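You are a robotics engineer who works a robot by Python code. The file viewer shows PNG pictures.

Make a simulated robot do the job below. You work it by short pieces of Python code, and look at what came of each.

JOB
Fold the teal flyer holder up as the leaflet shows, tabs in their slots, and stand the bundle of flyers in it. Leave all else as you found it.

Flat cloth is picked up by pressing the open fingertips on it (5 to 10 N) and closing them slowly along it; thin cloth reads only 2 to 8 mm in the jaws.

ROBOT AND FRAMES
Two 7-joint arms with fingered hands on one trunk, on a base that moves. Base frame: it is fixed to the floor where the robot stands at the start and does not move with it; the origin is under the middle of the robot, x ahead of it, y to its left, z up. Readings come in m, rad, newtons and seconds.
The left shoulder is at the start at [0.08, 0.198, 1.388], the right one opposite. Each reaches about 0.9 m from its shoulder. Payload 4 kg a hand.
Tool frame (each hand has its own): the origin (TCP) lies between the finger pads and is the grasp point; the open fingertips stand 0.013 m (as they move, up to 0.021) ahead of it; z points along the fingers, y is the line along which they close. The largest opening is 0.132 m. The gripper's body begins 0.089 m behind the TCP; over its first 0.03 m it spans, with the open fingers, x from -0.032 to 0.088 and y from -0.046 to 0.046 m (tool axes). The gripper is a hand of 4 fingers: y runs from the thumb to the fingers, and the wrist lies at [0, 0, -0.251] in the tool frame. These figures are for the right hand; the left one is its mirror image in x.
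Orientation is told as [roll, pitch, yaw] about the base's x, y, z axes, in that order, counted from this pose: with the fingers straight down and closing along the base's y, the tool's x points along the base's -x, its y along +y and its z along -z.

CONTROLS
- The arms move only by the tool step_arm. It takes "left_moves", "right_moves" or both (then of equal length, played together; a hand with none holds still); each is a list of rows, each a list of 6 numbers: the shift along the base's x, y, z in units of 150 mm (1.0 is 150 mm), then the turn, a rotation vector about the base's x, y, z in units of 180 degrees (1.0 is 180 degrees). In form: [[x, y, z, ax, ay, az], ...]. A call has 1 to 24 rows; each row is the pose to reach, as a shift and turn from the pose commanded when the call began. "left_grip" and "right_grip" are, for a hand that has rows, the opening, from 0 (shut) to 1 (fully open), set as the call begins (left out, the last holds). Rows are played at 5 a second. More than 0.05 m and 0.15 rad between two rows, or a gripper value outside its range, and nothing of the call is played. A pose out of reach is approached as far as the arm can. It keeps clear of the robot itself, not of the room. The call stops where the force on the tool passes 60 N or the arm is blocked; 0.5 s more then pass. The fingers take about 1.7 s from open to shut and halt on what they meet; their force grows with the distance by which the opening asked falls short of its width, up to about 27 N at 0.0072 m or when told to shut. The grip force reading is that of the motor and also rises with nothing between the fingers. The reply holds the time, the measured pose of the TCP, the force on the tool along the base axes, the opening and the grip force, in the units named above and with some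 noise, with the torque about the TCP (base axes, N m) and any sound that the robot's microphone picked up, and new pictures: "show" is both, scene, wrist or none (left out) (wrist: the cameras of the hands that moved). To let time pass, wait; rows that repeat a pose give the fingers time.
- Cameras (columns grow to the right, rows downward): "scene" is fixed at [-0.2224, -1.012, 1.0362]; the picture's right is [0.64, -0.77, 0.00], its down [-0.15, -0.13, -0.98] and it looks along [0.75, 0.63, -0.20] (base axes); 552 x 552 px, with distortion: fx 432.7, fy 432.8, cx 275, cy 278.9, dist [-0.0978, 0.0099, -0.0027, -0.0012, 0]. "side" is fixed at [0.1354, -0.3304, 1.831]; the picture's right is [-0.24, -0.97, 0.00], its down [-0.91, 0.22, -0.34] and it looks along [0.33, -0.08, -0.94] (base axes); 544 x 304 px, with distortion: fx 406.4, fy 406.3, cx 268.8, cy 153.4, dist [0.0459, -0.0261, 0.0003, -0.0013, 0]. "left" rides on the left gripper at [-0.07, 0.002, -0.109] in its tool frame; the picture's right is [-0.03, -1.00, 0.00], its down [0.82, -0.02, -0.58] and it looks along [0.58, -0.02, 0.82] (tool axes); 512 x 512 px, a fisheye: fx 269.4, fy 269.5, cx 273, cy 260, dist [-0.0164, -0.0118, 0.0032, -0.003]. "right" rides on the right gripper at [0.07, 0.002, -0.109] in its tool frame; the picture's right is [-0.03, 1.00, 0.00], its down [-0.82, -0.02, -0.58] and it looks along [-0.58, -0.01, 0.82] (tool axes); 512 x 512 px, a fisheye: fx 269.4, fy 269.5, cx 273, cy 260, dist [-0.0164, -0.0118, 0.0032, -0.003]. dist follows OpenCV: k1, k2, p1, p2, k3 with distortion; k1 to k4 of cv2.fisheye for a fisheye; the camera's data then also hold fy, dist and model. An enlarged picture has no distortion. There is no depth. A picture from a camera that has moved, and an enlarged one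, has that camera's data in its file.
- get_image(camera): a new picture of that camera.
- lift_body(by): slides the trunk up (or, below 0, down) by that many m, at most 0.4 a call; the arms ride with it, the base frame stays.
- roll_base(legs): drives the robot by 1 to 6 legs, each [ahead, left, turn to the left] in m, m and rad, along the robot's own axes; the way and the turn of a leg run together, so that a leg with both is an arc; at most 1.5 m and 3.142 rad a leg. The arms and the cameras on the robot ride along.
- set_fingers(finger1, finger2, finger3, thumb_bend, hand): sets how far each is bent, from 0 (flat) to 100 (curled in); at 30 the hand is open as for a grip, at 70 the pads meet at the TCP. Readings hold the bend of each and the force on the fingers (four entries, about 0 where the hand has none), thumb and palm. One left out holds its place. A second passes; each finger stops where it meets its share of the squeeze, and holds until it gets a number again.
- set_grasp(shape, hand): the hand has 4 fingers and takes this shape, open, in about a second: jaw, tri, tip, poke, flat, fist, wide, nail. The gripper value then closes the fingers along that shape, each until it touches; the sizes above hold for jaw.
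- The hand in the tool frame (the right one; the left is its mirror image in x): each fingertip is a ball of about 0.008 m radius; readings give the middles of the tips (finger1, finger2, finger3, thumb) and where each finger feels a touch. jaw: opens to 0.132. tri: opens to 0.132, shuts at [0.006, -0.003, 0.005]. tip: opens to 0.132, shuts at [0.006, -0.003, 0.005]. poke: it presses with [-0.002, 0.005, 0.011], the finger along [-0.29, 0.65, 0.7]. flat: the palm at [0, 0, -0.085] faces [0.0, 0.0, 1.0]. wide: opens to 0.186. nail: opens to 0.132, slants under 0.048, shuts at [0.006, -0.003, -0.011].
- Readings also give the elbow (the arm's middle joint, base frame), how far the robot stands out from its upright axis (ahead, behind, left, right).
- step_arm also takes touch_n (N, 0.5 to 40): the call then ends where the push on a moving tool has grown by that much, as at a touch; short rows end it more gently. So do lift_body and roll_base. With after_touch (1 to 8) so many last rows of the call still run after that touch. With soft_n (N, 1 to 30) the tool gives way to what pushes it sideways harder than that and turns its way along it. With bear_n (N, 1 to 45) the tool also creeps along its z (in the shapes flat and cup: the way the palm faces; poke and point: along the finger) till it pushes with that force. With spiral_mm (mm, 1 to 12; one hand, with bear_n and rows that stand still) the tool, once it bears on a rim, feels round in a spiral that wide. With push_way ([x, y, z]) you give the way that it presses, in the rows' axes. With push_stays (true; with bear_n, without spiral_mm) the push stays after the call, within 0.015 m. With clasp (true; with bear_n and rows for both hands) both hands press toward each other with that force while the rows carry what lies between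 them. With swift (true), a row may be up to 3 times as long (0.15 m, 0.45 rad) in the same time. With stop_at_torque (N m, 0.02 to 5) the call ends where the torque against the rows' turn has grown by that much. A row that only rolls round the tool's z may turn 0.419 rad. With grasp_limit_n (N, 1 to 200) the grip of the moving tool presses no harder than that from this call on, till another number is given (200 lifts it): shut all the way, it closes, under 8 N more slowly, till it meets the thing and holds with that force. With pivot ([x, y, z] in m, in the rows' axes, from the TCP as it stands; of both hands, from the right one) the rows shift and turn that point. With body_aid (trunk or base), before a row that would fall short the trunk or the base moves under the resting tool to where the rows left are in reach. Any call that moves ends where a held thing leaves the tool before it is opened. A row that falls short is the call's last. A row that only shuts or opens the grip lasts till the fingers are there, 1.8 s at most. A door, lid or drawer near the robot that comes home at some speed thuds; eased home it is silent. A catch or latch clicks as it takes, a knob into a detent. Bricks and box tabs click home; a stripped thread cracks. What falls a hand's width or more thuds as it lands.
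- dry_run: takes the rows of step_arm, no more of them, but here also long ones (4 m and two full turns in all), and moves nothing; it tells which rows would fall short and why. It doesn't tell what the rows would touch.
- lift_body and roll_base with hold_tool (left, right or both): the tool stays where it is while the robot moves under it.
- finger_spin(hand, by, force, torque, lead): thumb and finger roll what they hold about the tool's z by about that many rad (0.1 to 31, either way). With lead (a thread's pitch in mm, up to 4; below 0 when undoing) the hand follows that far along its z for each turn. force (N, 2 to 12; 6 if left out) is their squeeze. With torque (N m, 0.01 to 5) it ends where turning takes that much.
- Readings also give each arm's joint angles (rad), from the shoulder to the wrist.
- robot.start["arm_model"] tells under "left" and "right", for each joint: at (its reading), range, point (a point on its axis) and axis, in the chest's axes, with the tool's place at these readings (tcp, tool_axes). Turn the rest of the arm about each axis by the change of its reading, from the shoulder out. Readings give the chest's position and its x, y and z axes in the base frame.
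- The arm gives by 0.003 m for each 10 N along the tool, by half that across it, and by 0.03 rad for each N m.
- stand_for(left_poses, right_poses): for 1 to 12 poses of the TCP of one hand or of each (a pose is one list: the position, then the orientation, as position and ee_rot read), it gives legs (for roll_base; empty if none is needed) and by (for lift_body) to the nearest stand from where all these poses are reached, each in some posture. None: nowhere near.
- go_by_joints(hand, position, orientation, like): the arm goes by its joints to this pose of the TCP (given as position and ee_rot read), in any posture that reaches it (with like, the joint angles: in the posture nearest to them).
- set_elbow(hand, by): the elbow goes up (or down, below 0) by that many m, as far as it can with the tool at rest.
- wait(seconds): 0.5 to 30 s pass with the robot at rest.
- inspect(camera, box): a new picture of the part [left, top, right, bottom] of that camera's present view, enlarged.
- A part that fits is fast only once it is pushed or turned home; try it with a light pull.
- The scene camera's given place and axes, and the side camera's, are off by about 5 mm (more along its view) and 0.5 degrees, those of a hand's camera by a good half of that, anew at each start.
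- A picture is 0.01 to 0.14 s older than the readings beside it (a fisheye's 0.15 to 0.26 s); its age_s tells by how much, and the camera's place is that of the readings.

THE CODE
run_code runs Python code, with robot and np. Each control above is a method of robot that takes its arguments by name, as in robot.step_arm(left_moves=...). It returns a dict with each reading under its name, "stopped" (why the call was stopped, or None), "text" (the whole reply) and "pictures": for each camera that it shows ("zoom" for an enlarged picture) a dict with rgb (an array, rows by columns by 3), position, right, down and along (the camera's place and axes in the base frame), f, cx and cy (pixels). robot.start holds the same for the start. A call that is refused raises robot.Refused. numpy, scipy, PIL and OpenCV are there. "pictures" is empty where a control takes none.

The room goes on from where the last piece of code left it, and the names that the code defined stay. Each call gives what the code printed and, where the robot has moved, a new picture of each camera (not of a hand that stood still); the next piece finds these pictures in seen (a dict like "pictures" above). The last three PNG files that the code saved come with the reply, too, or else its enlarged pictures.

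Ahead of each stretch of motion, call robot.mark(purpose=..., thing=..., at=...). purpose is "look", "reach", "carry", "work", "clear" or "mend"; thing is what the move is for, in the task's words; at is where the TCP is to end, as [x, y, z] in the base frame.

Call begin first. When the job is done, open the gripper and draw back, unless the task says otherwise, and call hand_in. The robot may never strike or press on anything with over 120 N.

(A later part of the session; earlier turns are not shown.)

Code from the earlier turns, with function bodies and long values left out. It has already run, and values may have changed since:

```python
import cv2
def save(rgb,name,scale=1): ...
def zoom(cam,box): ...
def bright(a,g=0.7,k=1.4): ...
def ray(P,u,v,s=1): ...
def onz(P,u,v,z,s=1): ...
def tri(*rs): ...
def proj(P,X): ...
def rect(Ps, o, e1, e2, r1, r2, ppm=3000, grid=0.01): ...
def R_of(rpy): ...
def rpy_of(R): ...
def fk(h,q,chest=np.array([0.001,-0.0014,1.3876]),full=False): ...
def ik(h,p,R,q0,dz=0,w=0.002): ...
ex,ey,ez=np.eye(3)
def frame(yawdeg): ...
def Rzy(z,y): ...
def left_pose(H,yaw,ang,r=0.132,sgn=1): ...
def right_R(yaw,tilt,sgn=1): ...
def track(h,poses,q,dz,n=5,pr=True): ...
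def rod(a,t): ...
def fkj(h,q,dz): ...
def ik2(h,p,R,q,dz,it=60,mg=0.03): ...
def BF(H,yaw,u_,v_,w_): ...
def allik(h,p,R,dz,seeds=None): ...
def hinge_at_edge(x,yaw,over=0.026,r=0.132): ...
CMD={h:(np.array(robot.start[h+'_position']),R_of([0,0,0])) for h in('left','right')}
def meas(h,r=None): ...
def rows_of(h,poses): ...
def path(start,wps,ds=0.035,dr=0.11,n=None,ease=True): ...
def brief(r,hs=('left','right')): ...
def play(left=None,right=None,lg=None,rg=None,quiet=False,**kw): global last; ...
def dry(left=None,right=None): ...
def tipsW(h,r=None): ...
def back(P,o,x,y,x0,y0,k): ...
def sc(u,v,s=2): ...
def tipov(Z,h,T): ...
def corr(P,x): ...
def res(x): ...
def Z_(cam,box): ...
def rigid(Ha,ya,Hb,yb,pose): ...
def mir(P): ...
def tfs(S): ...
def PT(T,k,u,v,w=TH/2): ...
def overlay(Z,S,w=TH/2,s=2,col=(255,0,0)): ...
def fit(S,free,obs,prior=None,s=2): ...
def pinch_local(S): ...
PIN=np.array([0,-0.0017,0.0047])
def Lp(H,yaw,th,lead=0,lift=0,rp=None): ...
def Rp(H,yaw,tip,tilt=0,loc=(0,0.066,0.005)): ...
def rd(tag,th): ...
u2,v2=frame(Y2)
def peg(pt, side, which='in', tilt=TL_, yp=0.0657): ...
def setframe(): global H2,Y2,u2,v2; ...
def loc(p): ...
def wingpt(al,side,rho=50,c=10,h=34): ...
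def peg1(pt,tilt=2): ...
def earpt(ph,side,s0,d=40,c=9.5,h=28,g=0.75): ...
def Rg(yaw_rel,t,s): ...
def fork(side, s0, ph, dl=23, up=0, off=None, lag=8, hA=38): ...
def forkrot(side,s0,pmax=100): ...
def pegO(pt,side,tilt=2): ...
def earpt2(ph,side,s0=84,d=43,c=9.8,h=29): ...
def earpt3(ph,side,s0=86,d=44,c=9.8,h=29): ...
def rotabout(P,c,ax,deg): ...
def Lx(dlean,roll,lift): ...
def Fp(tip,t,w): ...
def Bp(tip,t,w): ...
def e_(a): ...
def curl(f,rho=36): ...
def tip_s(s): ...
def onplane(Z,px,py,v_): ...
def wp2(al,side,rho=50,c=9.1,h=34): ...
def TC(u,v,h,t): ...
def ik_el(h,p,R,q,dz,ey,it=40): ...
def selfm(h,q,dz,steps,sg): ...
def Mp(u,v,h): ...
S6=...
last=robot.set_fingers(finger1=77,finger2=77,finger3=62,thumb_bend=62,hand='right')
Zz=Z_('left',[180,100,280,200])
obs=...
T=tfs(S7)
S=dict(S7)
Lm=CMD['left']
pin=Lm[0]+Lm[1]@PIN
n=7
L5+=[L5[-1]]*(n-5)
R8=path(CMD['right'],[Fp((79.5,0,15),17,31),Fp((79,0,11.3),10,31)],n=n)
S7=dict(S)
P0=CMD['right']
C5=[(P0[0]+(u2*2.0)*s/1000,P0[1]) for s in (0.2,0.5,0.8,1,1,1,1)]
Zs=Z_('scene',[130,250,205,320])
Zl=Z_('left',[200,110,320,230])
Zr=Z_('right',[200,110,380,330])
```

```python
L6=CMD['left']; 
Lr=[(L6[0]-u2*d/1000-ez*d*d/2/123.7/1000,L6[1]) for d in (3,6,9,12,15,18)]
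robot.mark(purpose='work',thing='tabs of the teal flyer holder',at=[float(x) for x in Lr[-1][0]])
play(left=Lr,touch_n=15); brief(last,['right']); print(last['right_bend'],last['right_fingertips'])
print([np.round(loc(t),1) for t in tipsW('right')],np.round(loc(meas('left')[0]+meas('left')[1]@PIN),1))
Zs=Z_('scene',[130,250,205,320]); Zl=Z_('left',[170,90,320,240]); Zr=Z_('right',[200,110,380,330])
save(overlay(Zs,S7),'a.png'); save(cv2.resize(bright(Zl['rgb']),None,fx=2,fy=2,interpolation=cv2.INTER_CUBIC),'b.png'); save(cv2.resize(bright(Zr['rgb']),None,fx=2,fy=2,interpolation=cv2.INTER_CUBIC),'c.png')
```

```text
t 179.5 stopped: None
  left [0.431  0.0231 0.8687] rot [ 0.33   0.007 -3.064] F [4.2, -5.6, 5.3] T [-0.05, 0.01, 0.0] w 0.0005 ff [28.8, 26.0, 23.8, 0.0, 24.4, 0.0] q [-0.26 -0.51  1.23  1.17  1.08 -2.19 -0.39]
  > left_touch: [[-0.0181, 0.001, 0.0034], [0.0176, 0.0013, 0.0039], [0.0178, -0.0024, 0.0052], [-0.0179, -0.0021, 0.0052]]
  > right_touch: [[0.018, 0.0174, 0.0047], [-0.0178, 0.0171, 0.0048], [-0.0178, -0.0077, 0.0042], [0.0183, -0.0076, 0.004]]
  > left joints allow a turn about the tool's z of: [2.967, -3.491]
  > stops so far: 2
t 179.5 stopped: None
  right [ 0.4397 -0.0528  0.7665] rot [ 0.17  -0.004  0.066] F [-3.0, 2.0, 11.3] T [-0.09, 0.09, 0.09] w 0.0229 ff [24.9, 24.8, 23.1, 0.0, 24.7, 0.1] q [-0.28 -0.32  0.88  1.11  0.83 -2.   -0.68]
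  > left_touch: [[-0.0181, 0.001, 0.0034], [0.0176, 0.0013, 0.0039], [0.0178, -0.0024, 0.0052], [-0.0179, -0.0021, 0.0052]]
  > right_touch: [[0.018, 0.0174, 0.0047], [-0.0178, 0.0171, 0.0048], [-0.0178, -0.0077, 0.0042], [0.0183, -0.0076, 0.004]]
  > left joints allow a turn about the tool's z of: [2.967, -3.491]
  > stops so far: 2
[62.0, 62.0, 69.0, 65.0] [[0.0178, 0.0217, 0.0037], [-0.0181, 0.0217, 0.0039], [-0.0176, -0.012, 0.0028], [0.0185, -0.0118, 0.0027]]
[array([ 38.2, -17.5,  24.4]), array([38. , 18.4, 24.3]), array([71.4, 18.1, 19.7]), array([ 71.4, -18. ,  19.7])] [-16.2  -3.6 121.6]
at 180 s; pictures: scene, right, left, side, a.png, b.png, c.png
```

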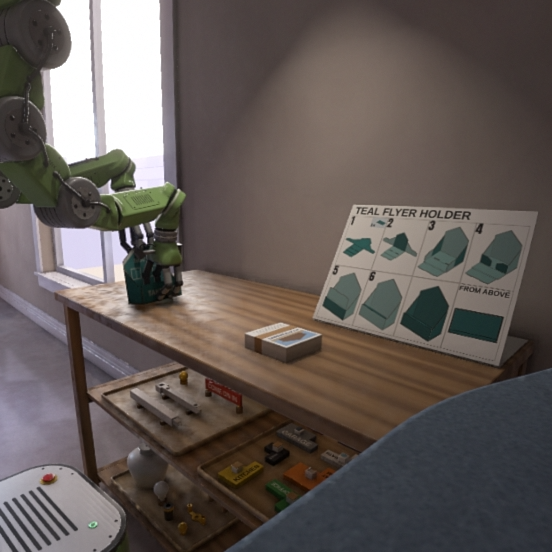

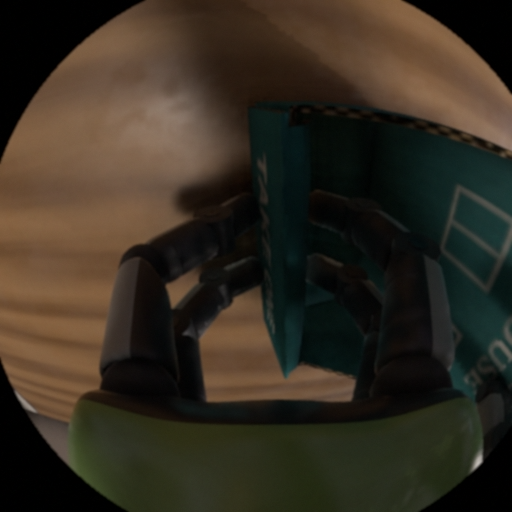

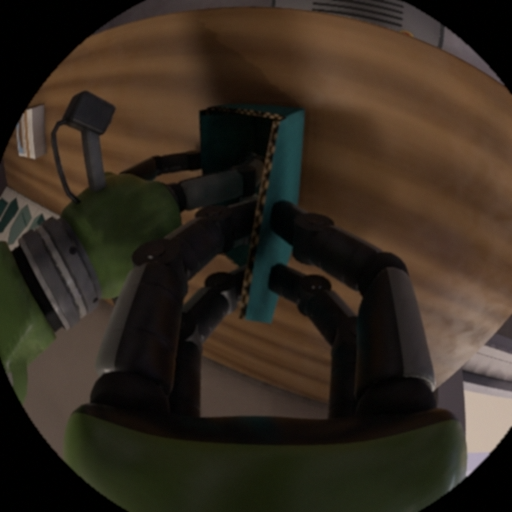

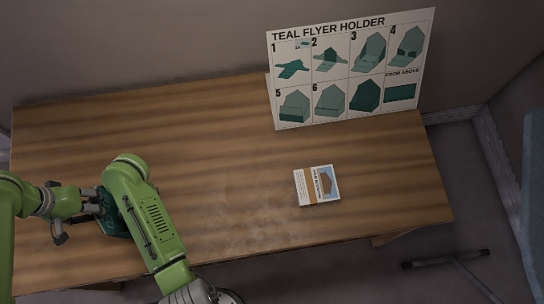

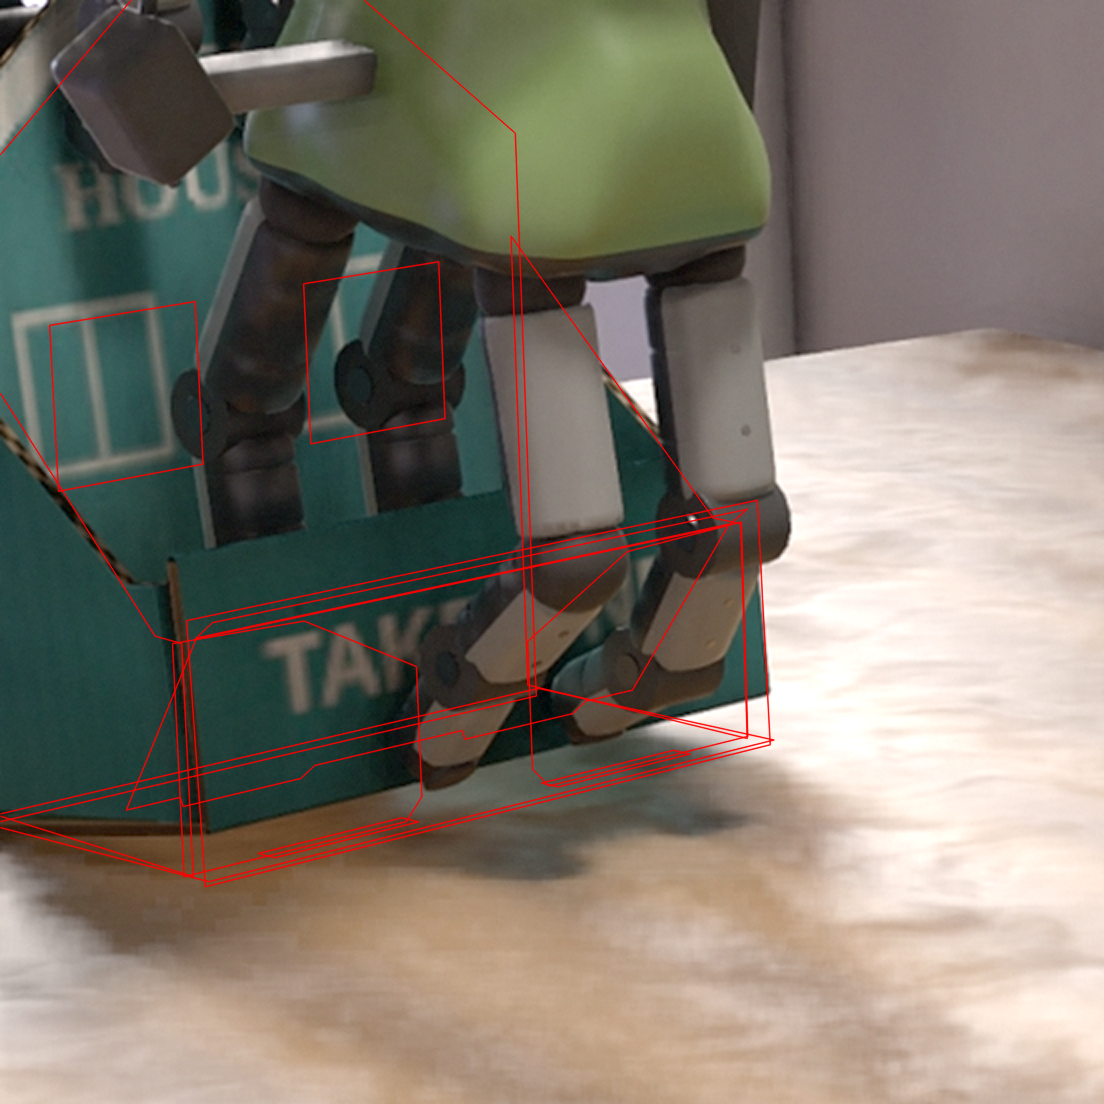

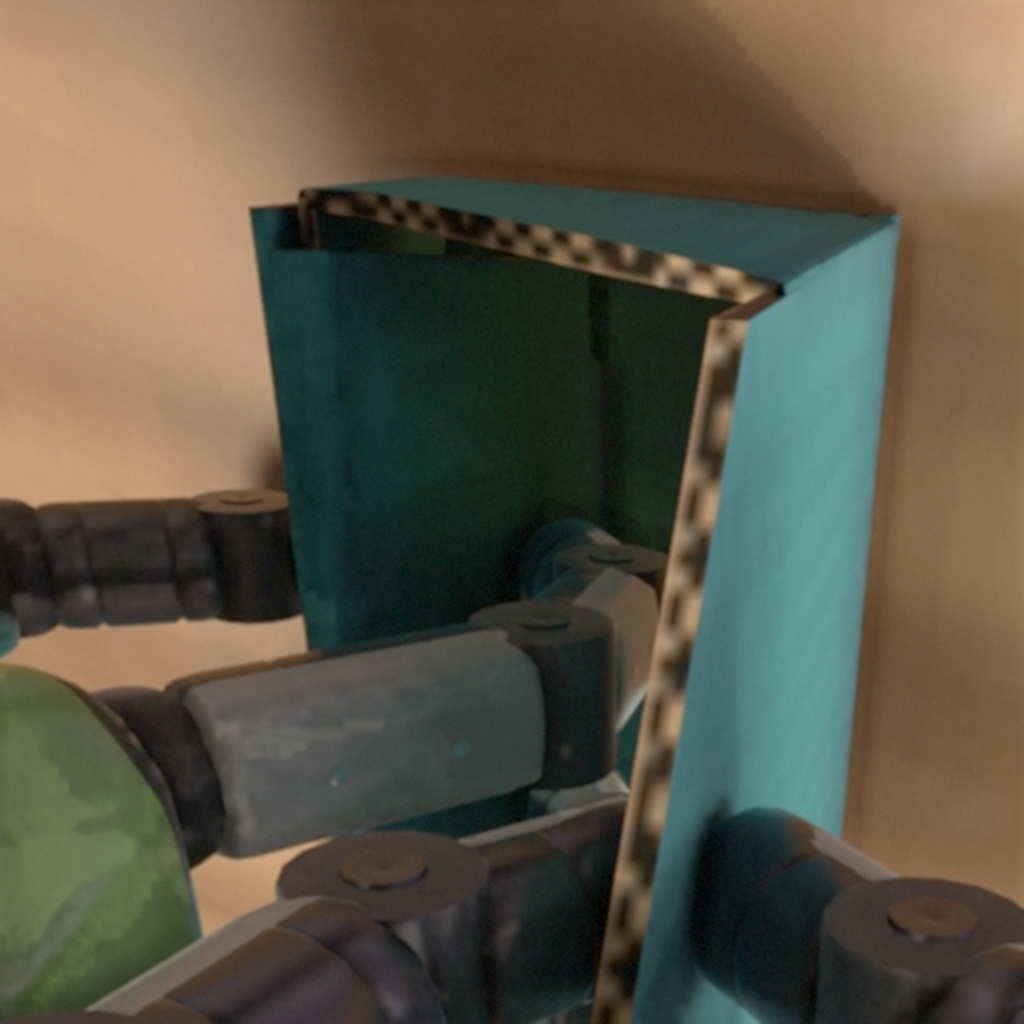

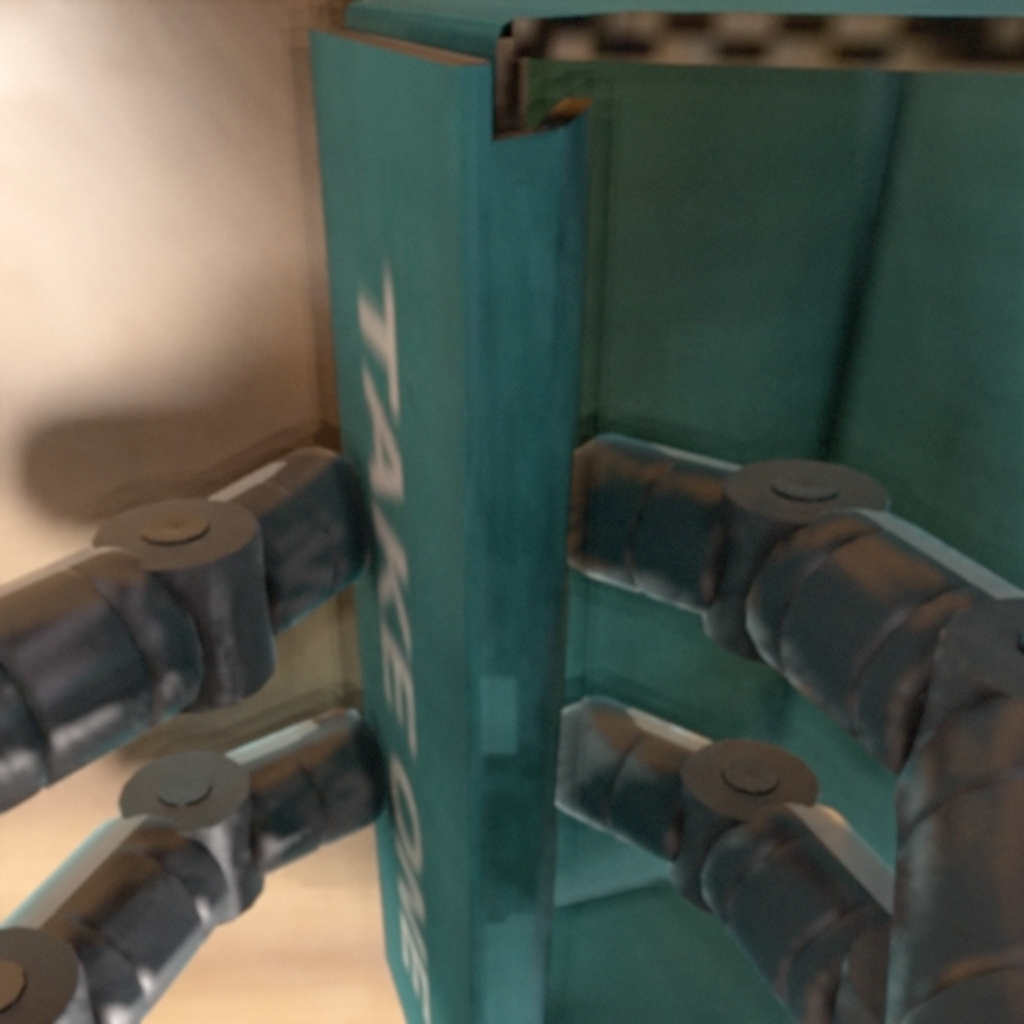

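```python
print(np.round((CMD['right'][0]-meas('right')[0])*1000,1),np.round((CMD['left'][0]-meas('left')[0])*1000,1))
P0=CMD['right']; L7=CMD['left']; c=P0[0]+P0[1]@np.array([0,0.005,0.004])
ss=np.linspace(0,1,8)[1:]
Rr=[]
for s in ss:
    Q=rotabout(P0,c,v2,10*s); Rr.append((Q[0]+(-ez*13+u2*2)*s/1000,Q[1]))
Lr=[(L7[0]-u2*5*s/1000-ez*0.7*s/1000,L7[1]) for s in ss]
print(np.round(loc(Rr[-1][0]+Rr[-1][1]@np.array([0,0,-0.2]))-loc(P0[0]+P0[1]@np.array([0,0,-0.2])),1))
robot.mark(purpose='work',thing='tabs of the teal flyer holder',at=[float(x) for x in Rr[-1][0]])
play(left=Lr,right=Rr,touch_n=16); print(last['right_bend'],last['right_fingertips'])
print([np.round(loc(t),1) for t in tipsW('right')],np.round(loc(meas('left')[0]+meas('left')[1]@PIN),1))
Zs=Z_('scene',[130,250,205,320]); Zl=Z_('left',[170,90,320,240]); Zr=Z_('right',[200,110,380,330])
save(overlay(Zs,S7),'a.png'); save(cv2.resize(bright(Zl['rgb']),None,fx=2,fy=2,interpolation=cv2.INTER_CUBIC),'b.png'); save(cv2.resize(bright(Zr['rgb']),None,fx=2,fy=2,interpolation=cv2.INTER_CUBIC),'c.png')
```

```text
[ 0.1 -1.4 -7.7] [1.  3.  0.8]
[ 36.2   0.  -22.9]
t 181.8 stopped: stopped in row 7 (right hand): the force on the tool changed by as much as was asked; the commanded pose now lies on the row's line, as far along as the tool got
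  left [0.4331 0.0256 0.8694] rot [ 0.334  0.009 -3.062] F [1.5, -1.7, 2.2] T [0.1, -0.01, -0.01] w 0.0002 ff [28.0, 26.4, 24.5, 0.1, 27.3, 0.0] q [-0.26 -0.52  1.23  1.18  1.08 -2.18 -0.39]
  right [ 0.4421 -0.0531  0.7594] rot [ 0.336 -0.006  0.069] F [-0.3, 2.0, 2.9] T [-0.14, 0.11, 0.07] w 0.0233 ff [22.9, 23.3, 27.2, 0.0, 22.9, 0.0] q [-0.16 -0.32  0.86  1.11  0.97 -1.95 -0.83]
  > left_touch: [[-0.0182, 0.0013, 0.0042], [0.0181, 0.0006, 0.004], [0.0179, -0.0017, 0.0051], [-0.0195, -0.002, 0.0051]]
  > right_touch: [[0.018, 0.0172, 0.0035], [-0.0179, 0.0183, 0.0043], [-0.0173, -0.005, 0.0048], [0.0179, -0.006, 0.0031]]
  > left joints allow a turn about the tool's z of: [2.967, -3.491]
  > right joints allow a turn about the tool's z of: [4.014, -2.269]
  > stops so far: 2
  > stopped in row 7 (right hand): the force on the tool changed by as much as was asked; the commanded pose now lies on the row's line, as far along as the tool got
[62.0, 62.0, 71.0, 66.0] [[0.0191, 0.0213, 0.004], [-0.0188, 0.0229, 0.0041], [-0.0183, -0.0092, 0.0022], [0.0181, -0.0094, 0.0015]]
[array([ 39.3, -16.5,  20.4]), array([37.5, 21.4, 21.1]), array([68.4, 21.2, 12.3]), array([ 69.1, -15.2,  12.7])] [-18.6  -1.3 122.3]
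at 182 s; pictures: scene, right, side, a.png, b.png, c.png
```

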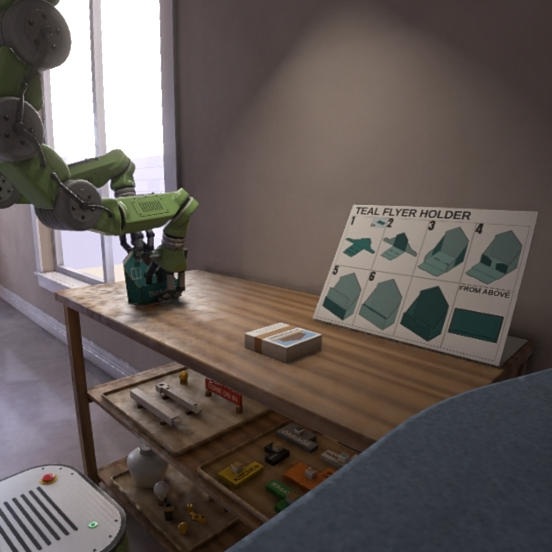

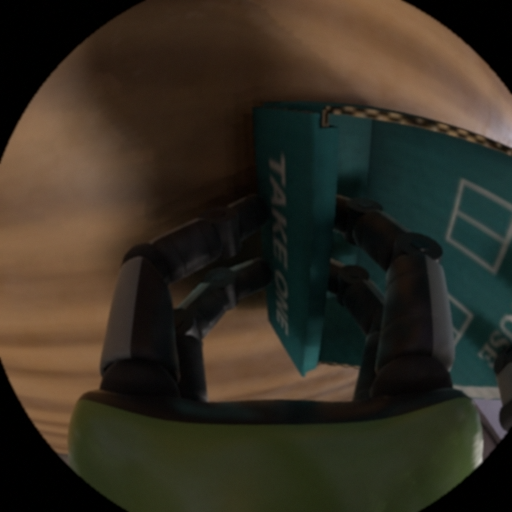

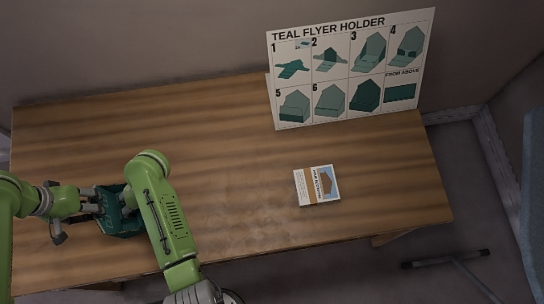

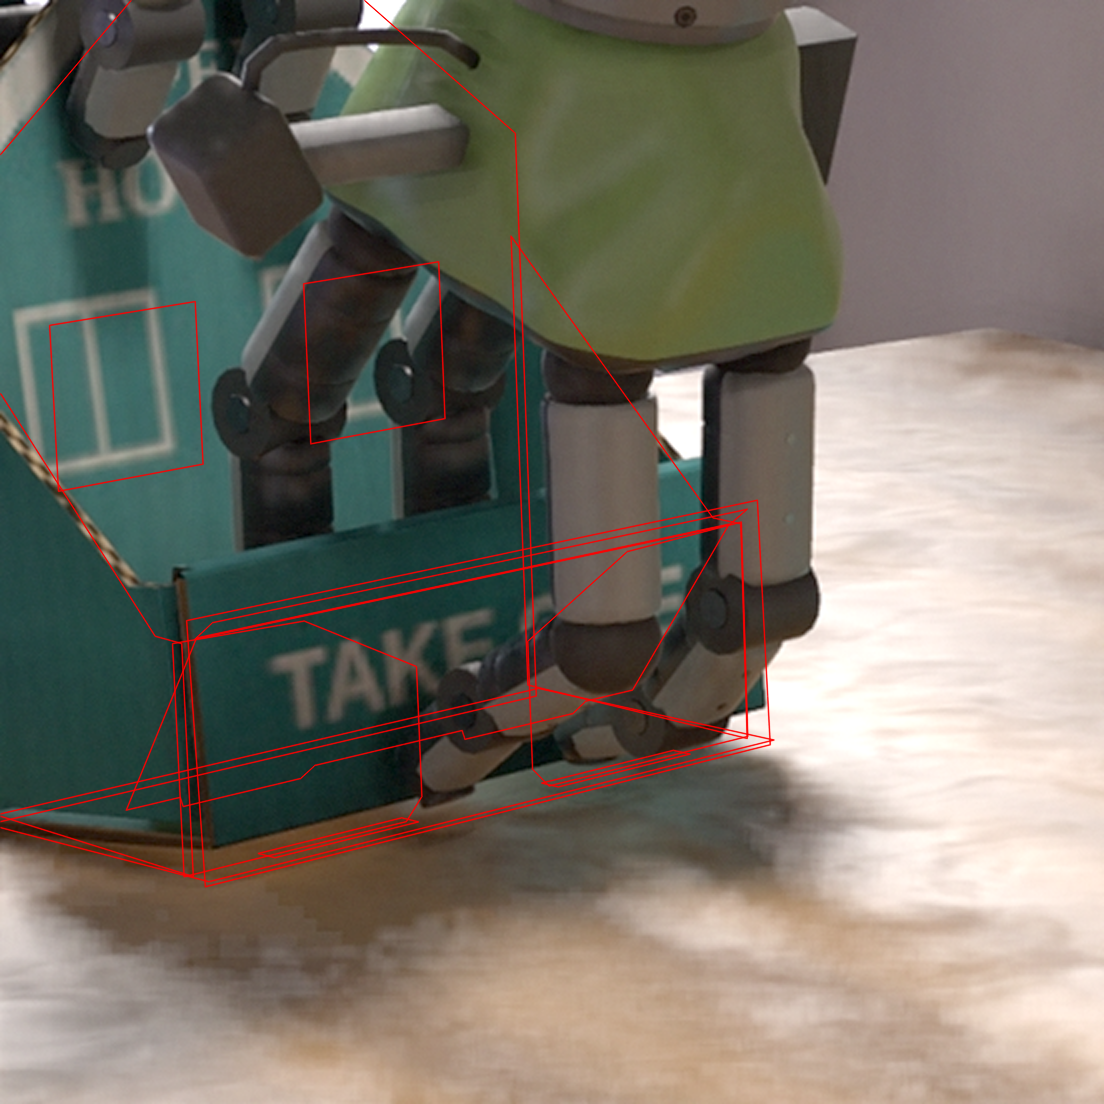

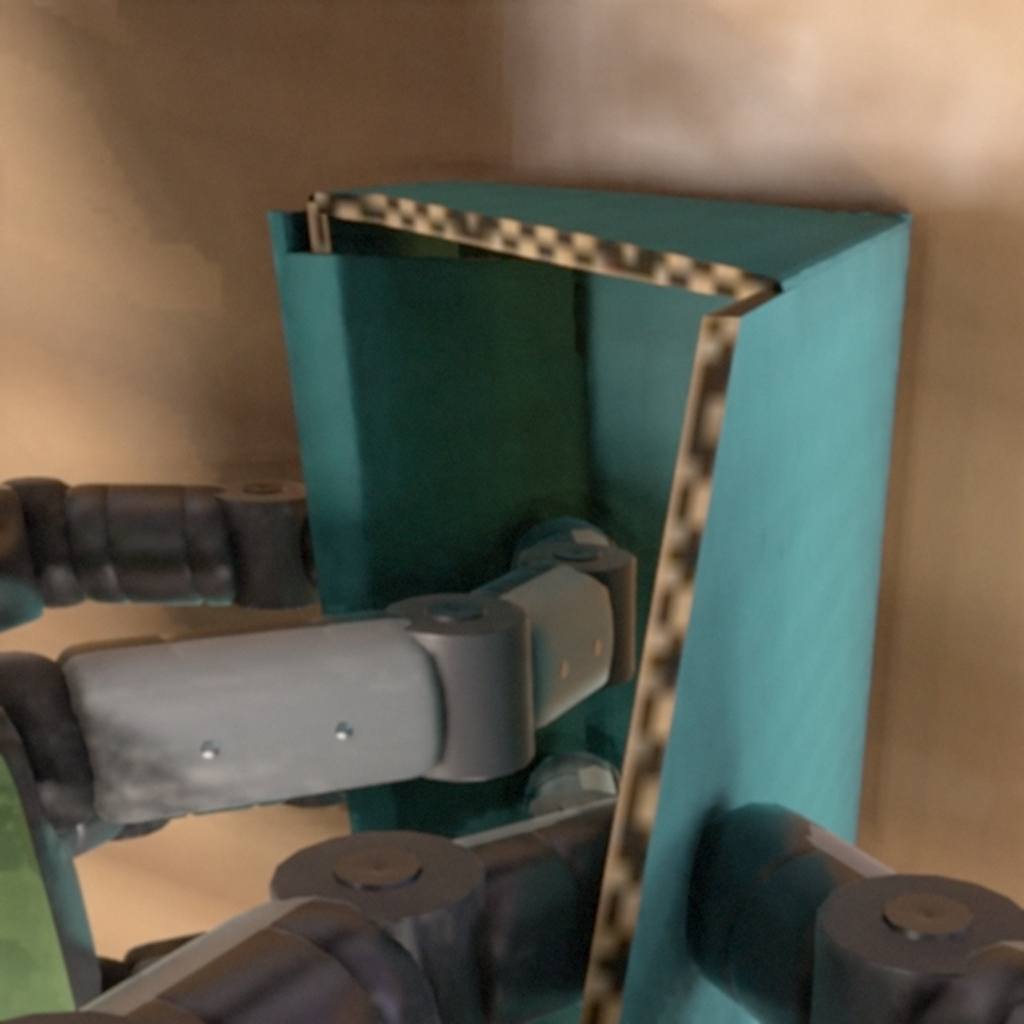

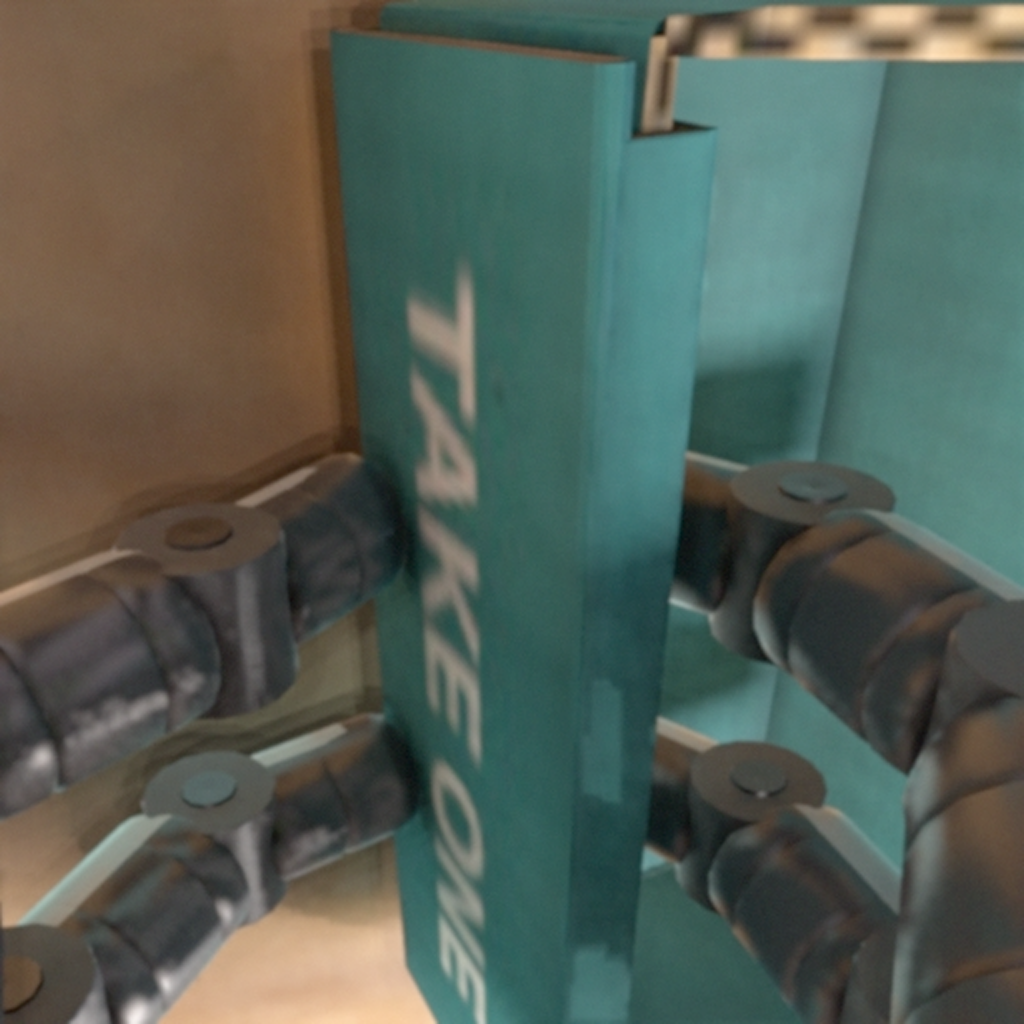

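```python
S8=dict(S7); S8.update(pitch=-6,back=88,front=91,strip=105,inner=50,y=S['y']+0.003)
obs=[(Zl,'inner',(170.6,-58.4,-1.1),(574,275)),(Zl,'inner',(173.6,-45,-1.1),(583,355)),(Zl,'front',(118.4,-65.3,-1.1),(268,212)),(Zl,'base',(0,-65.3),(910,214)),(Zl,'back',(-114,-63.8,0),(720,317)),(Zl,'sR',(-45,-129,-1.1),(309,195)),(Zl,'strip',(125,-61.2,-1.1),(341,255)),
(Zr,'strip',(125,-61.2,-1.1),(714,129)),(Zr,'strip',(118.4,-61.2,-1.1),(630,137)),(Zr,'front',(70,-65.3,-1.1),(331,32)),(Zr,'front',(118.4,-65.3,-1.1),(600,63)),
(Zs,'front',(70,-65.3,-1.1),(217,847)),(Zs,'front',(70,65.3,-1.1),(765,707)),(Zs,'front',(118.4,-65.3,0),(180,580)),(Zs,'sR',(-45,-121,-1.1),(132,588)),(Zs,'sR',(-2.3,-129,-1.1),(197,826))]
S8=fit(S8,['x','y','z','yaw','pitch','back','front','strip','inner','sR'],obs,prior={'strip':(105,20),'z':(0.7421,0.0007)})
T=tfs(S8)
def inb(S_,p): R_,t_=tfs(S_)['base']; return np.round(R_.T@(p-t_)*1000,1)
for k,a,b in [('base',0,0),('base',70,0),('front',118.4,0),('strip',125,0),('inner',173.6,0),('sR',-45,-129)]: print(k,a,np.round(loc(PT(T,k,a,b,0)),1),inb(S8,PT(T,k,a,b,0)))
print([inb(S8,t) for t in tipsW('right')])
save(overlay(Zs,S8),'a.png'); save(overlay(Zl,S8),'b.png'); save(overlay(Zr,S8),'c.png')
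```

```text
{'x': 0.4363, 'y': 0.011, 'z': 0.7421, 'yaw': -85.3, 'pitch': -4.5, 'back': 88.2, 'front': 91.6, 'strip': 105.9, 'inner': 53.4, 'sR': 89.4} res mm [-0.4 -2.7  0.5  0.5 -0.7 -0.6 -1.7 -0.2 -0.2 -0.1  0.5  1.3 -1.4 -0.6 -0.3  1.1  1.   1.4  0.2  1.   1.4  1.4 -0.6  0.9  0.5  0.8 -0.8  0.7 -0.4  0.3 -1.5
  0.1  0.   0. ]
base 0 [-3.7  1.   0. ] [0. 0. 0.]
base 70 [66.1  2.5  5.5] [70.  0. -0.]
front 118.4 [60.9  2.4 53.7] [68.7  0.  48.4]
strip 125 [54.8  2.2 51.2] [62.4  0.  46.4]
inner 173.6 [42.6  2.   4.1] [46.5 -0.   0.5]
sR -45 [ 57.5 -62.2  51.9] [ 63.8 -64.5  47. ]
[array([ 44.1, -18.4,  17. ]), array([43.1, 19.6, 17.7]), array([73.3, 18.7,  6.5]), array([ 73.2, -17.7,   6.9])]
at 182 s; pictures: a.png, b.png, c.png
```

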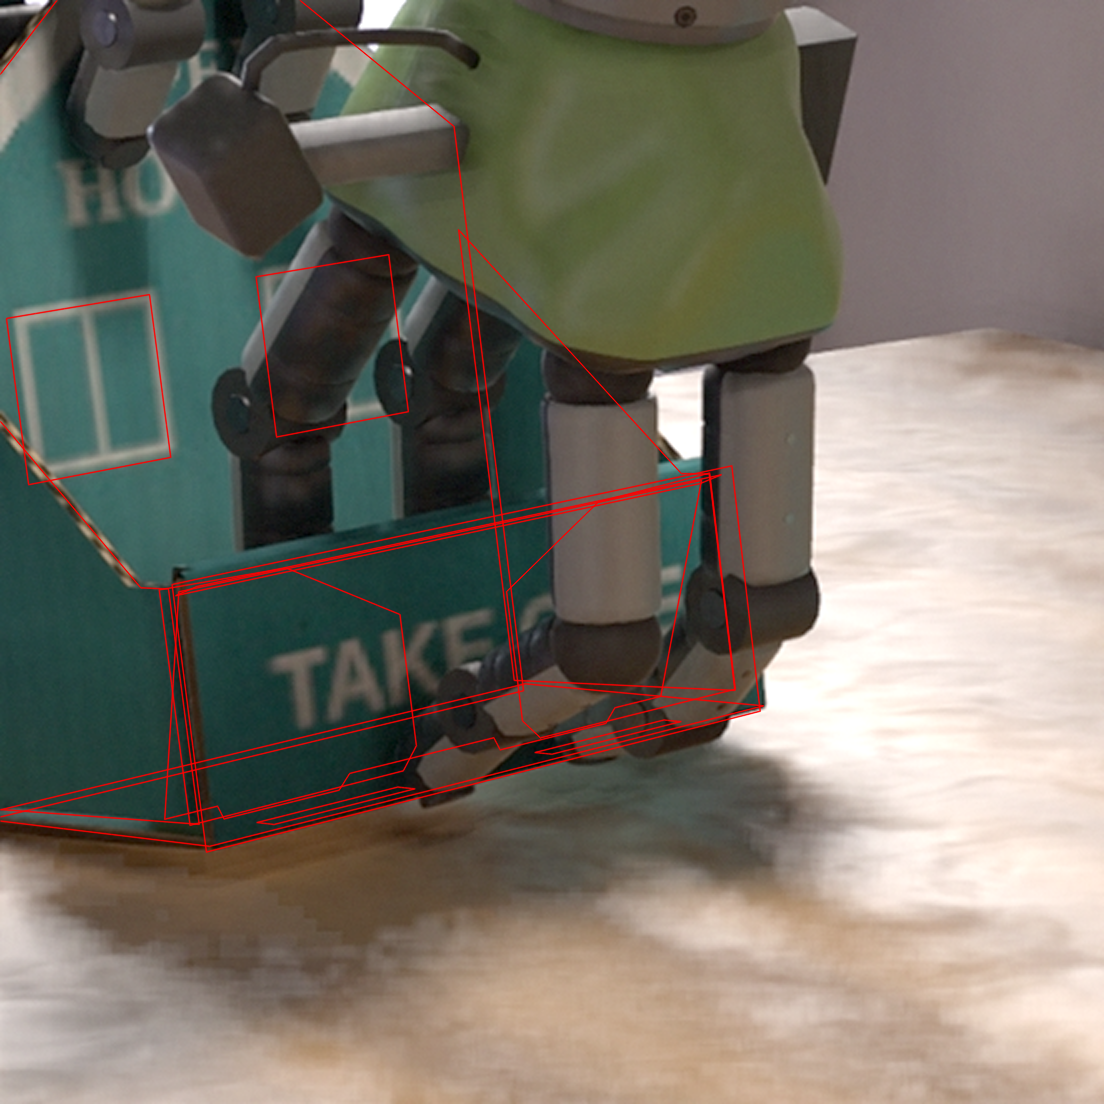

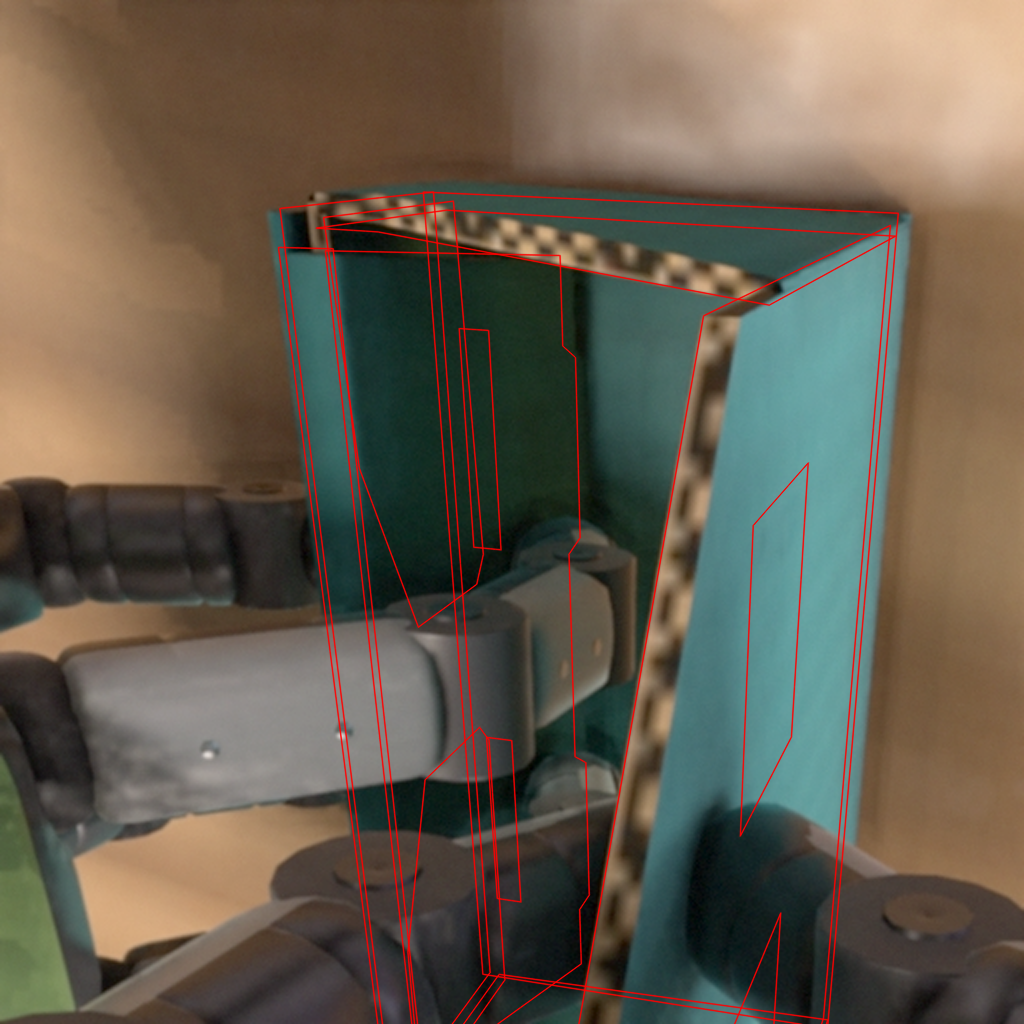

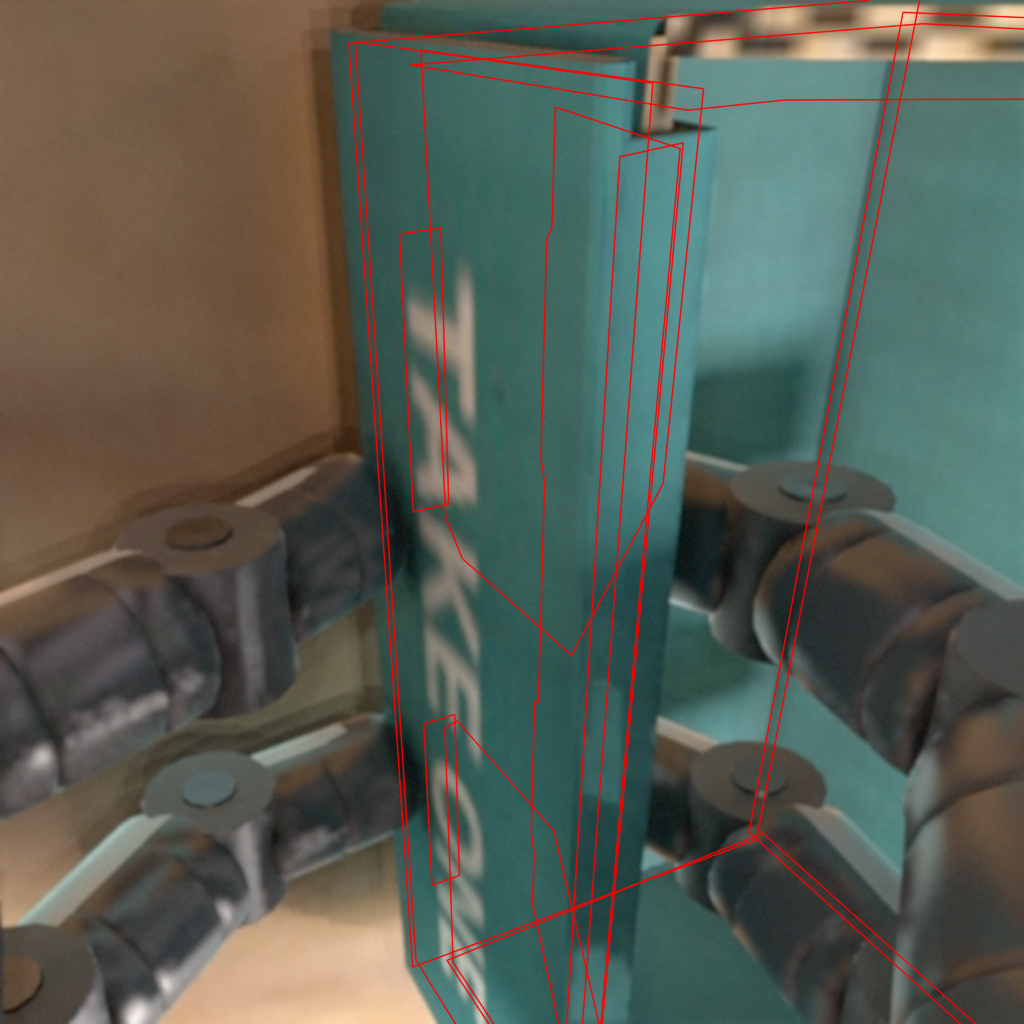

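```python
P0=CMD['right']; L7=CMD['left']
ss=[0.2,0.4,0.6,0.8,1,1,1]
Rr=[(P0[0]+(-ez*13+u2*3)*s/1000,P0[1]) for s in ss]
Lr=[(L7[0]-u2*10*s/1000-ez*1.8*s/1000,L7[1]) for s in ss]
robot.mark(purpose='work',thing='tabs of the teal flyer holder',at=[float(x) for x in Rr[-1][0]])
play(left=Lr,right=Rr,touch_n=30); print(last['right_bend'],last['right_fingertips'])
print([np.round(loc(t),1) for t in tipsW('right')],np.round(loc(meas('left')[0]+meas('left')[1]@PIN),1))
Zs=Z_('scene',[130,250,205,320]); Zl=Z_('left',[170,90,320,240]); Zr=Z_('right',[200,110,380,330])
up=lambda Z: cv2.resize(bright(Z['rgb']),None,fx=2,fy=2,interpolation=cv2.INTER_CUBIC)
save(up(Zs),'a.png'); save(up(Zl),'b.png'); save(up(Zr),'c.png')
```

```text
OFF left [-0.0004 -0.0051  0.0014]
OFF right [0.0018 0.0021 0.0104]
t 183.4 stopped: None
  left [0.4321 0.0305 0.869 ] rot [ 0.341  0.014 -3.058] F [6.4, -15.8, -0.4] T [0.03, -0.02, 0.13] w 0.0001 ff [30.8, 28.2, 22.5, 0.0, 20.9, 0.0] q [-0.24 -0.52  1.22  1.18  1.09 -2.17 -0.41]
  right [ 0.4441 -0.054   0.7568] rot [ 0.352 -0.017  0.073] F [-9.6, 8.6, 29.9] T [0.1, 0.19, 0.23] w 0.0234 ff [28.8, 29.0, 22.8, 0.0, 23.9, 0.1] q [-0.15 -0.31  0.84  1.1   0.97 -1.93 -0.86]
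  > left_touch: [[-0.0188, 0.0019, 0.0041], [0.0176, 0.0007, 0.004], [0.0187, -0.002, 0.005], [-0.0177, 0.0, 0.005]]
  > right_touch: [[0.0177, 0.0203, 0.0031], [-0.0184, 0.021, 0.0037], [-0.0188, -0.002, 0.0051], [0.0177, -0.0025, 0.0031]]
  > left joints allow a turn about the tool's z of: [2.967, -3.491]
  > right joints allow a turn about the tool's z of: [4.014, -2.269]
  > stops so far: 2
[61.0, 60.0, 72.0, 67.0] [[0.0183, 0.0235, 0.0037], [-0.0179, 0.026, 0.0037], [-0.0184, -0.0057, 0.0011], [0.017, -0.0058, 0.0005]]
[array([ 38.5, -13.9,  19. ]), array([35.7, 22.2, 20.5]), array([66.4, 23.3, 12. ]), array([ 67.1, -12.1,  11.9])] [-23.5  -2.  121.9]
at 183 s; pictures: scene, left, side, a.png, b.png, c.png
```

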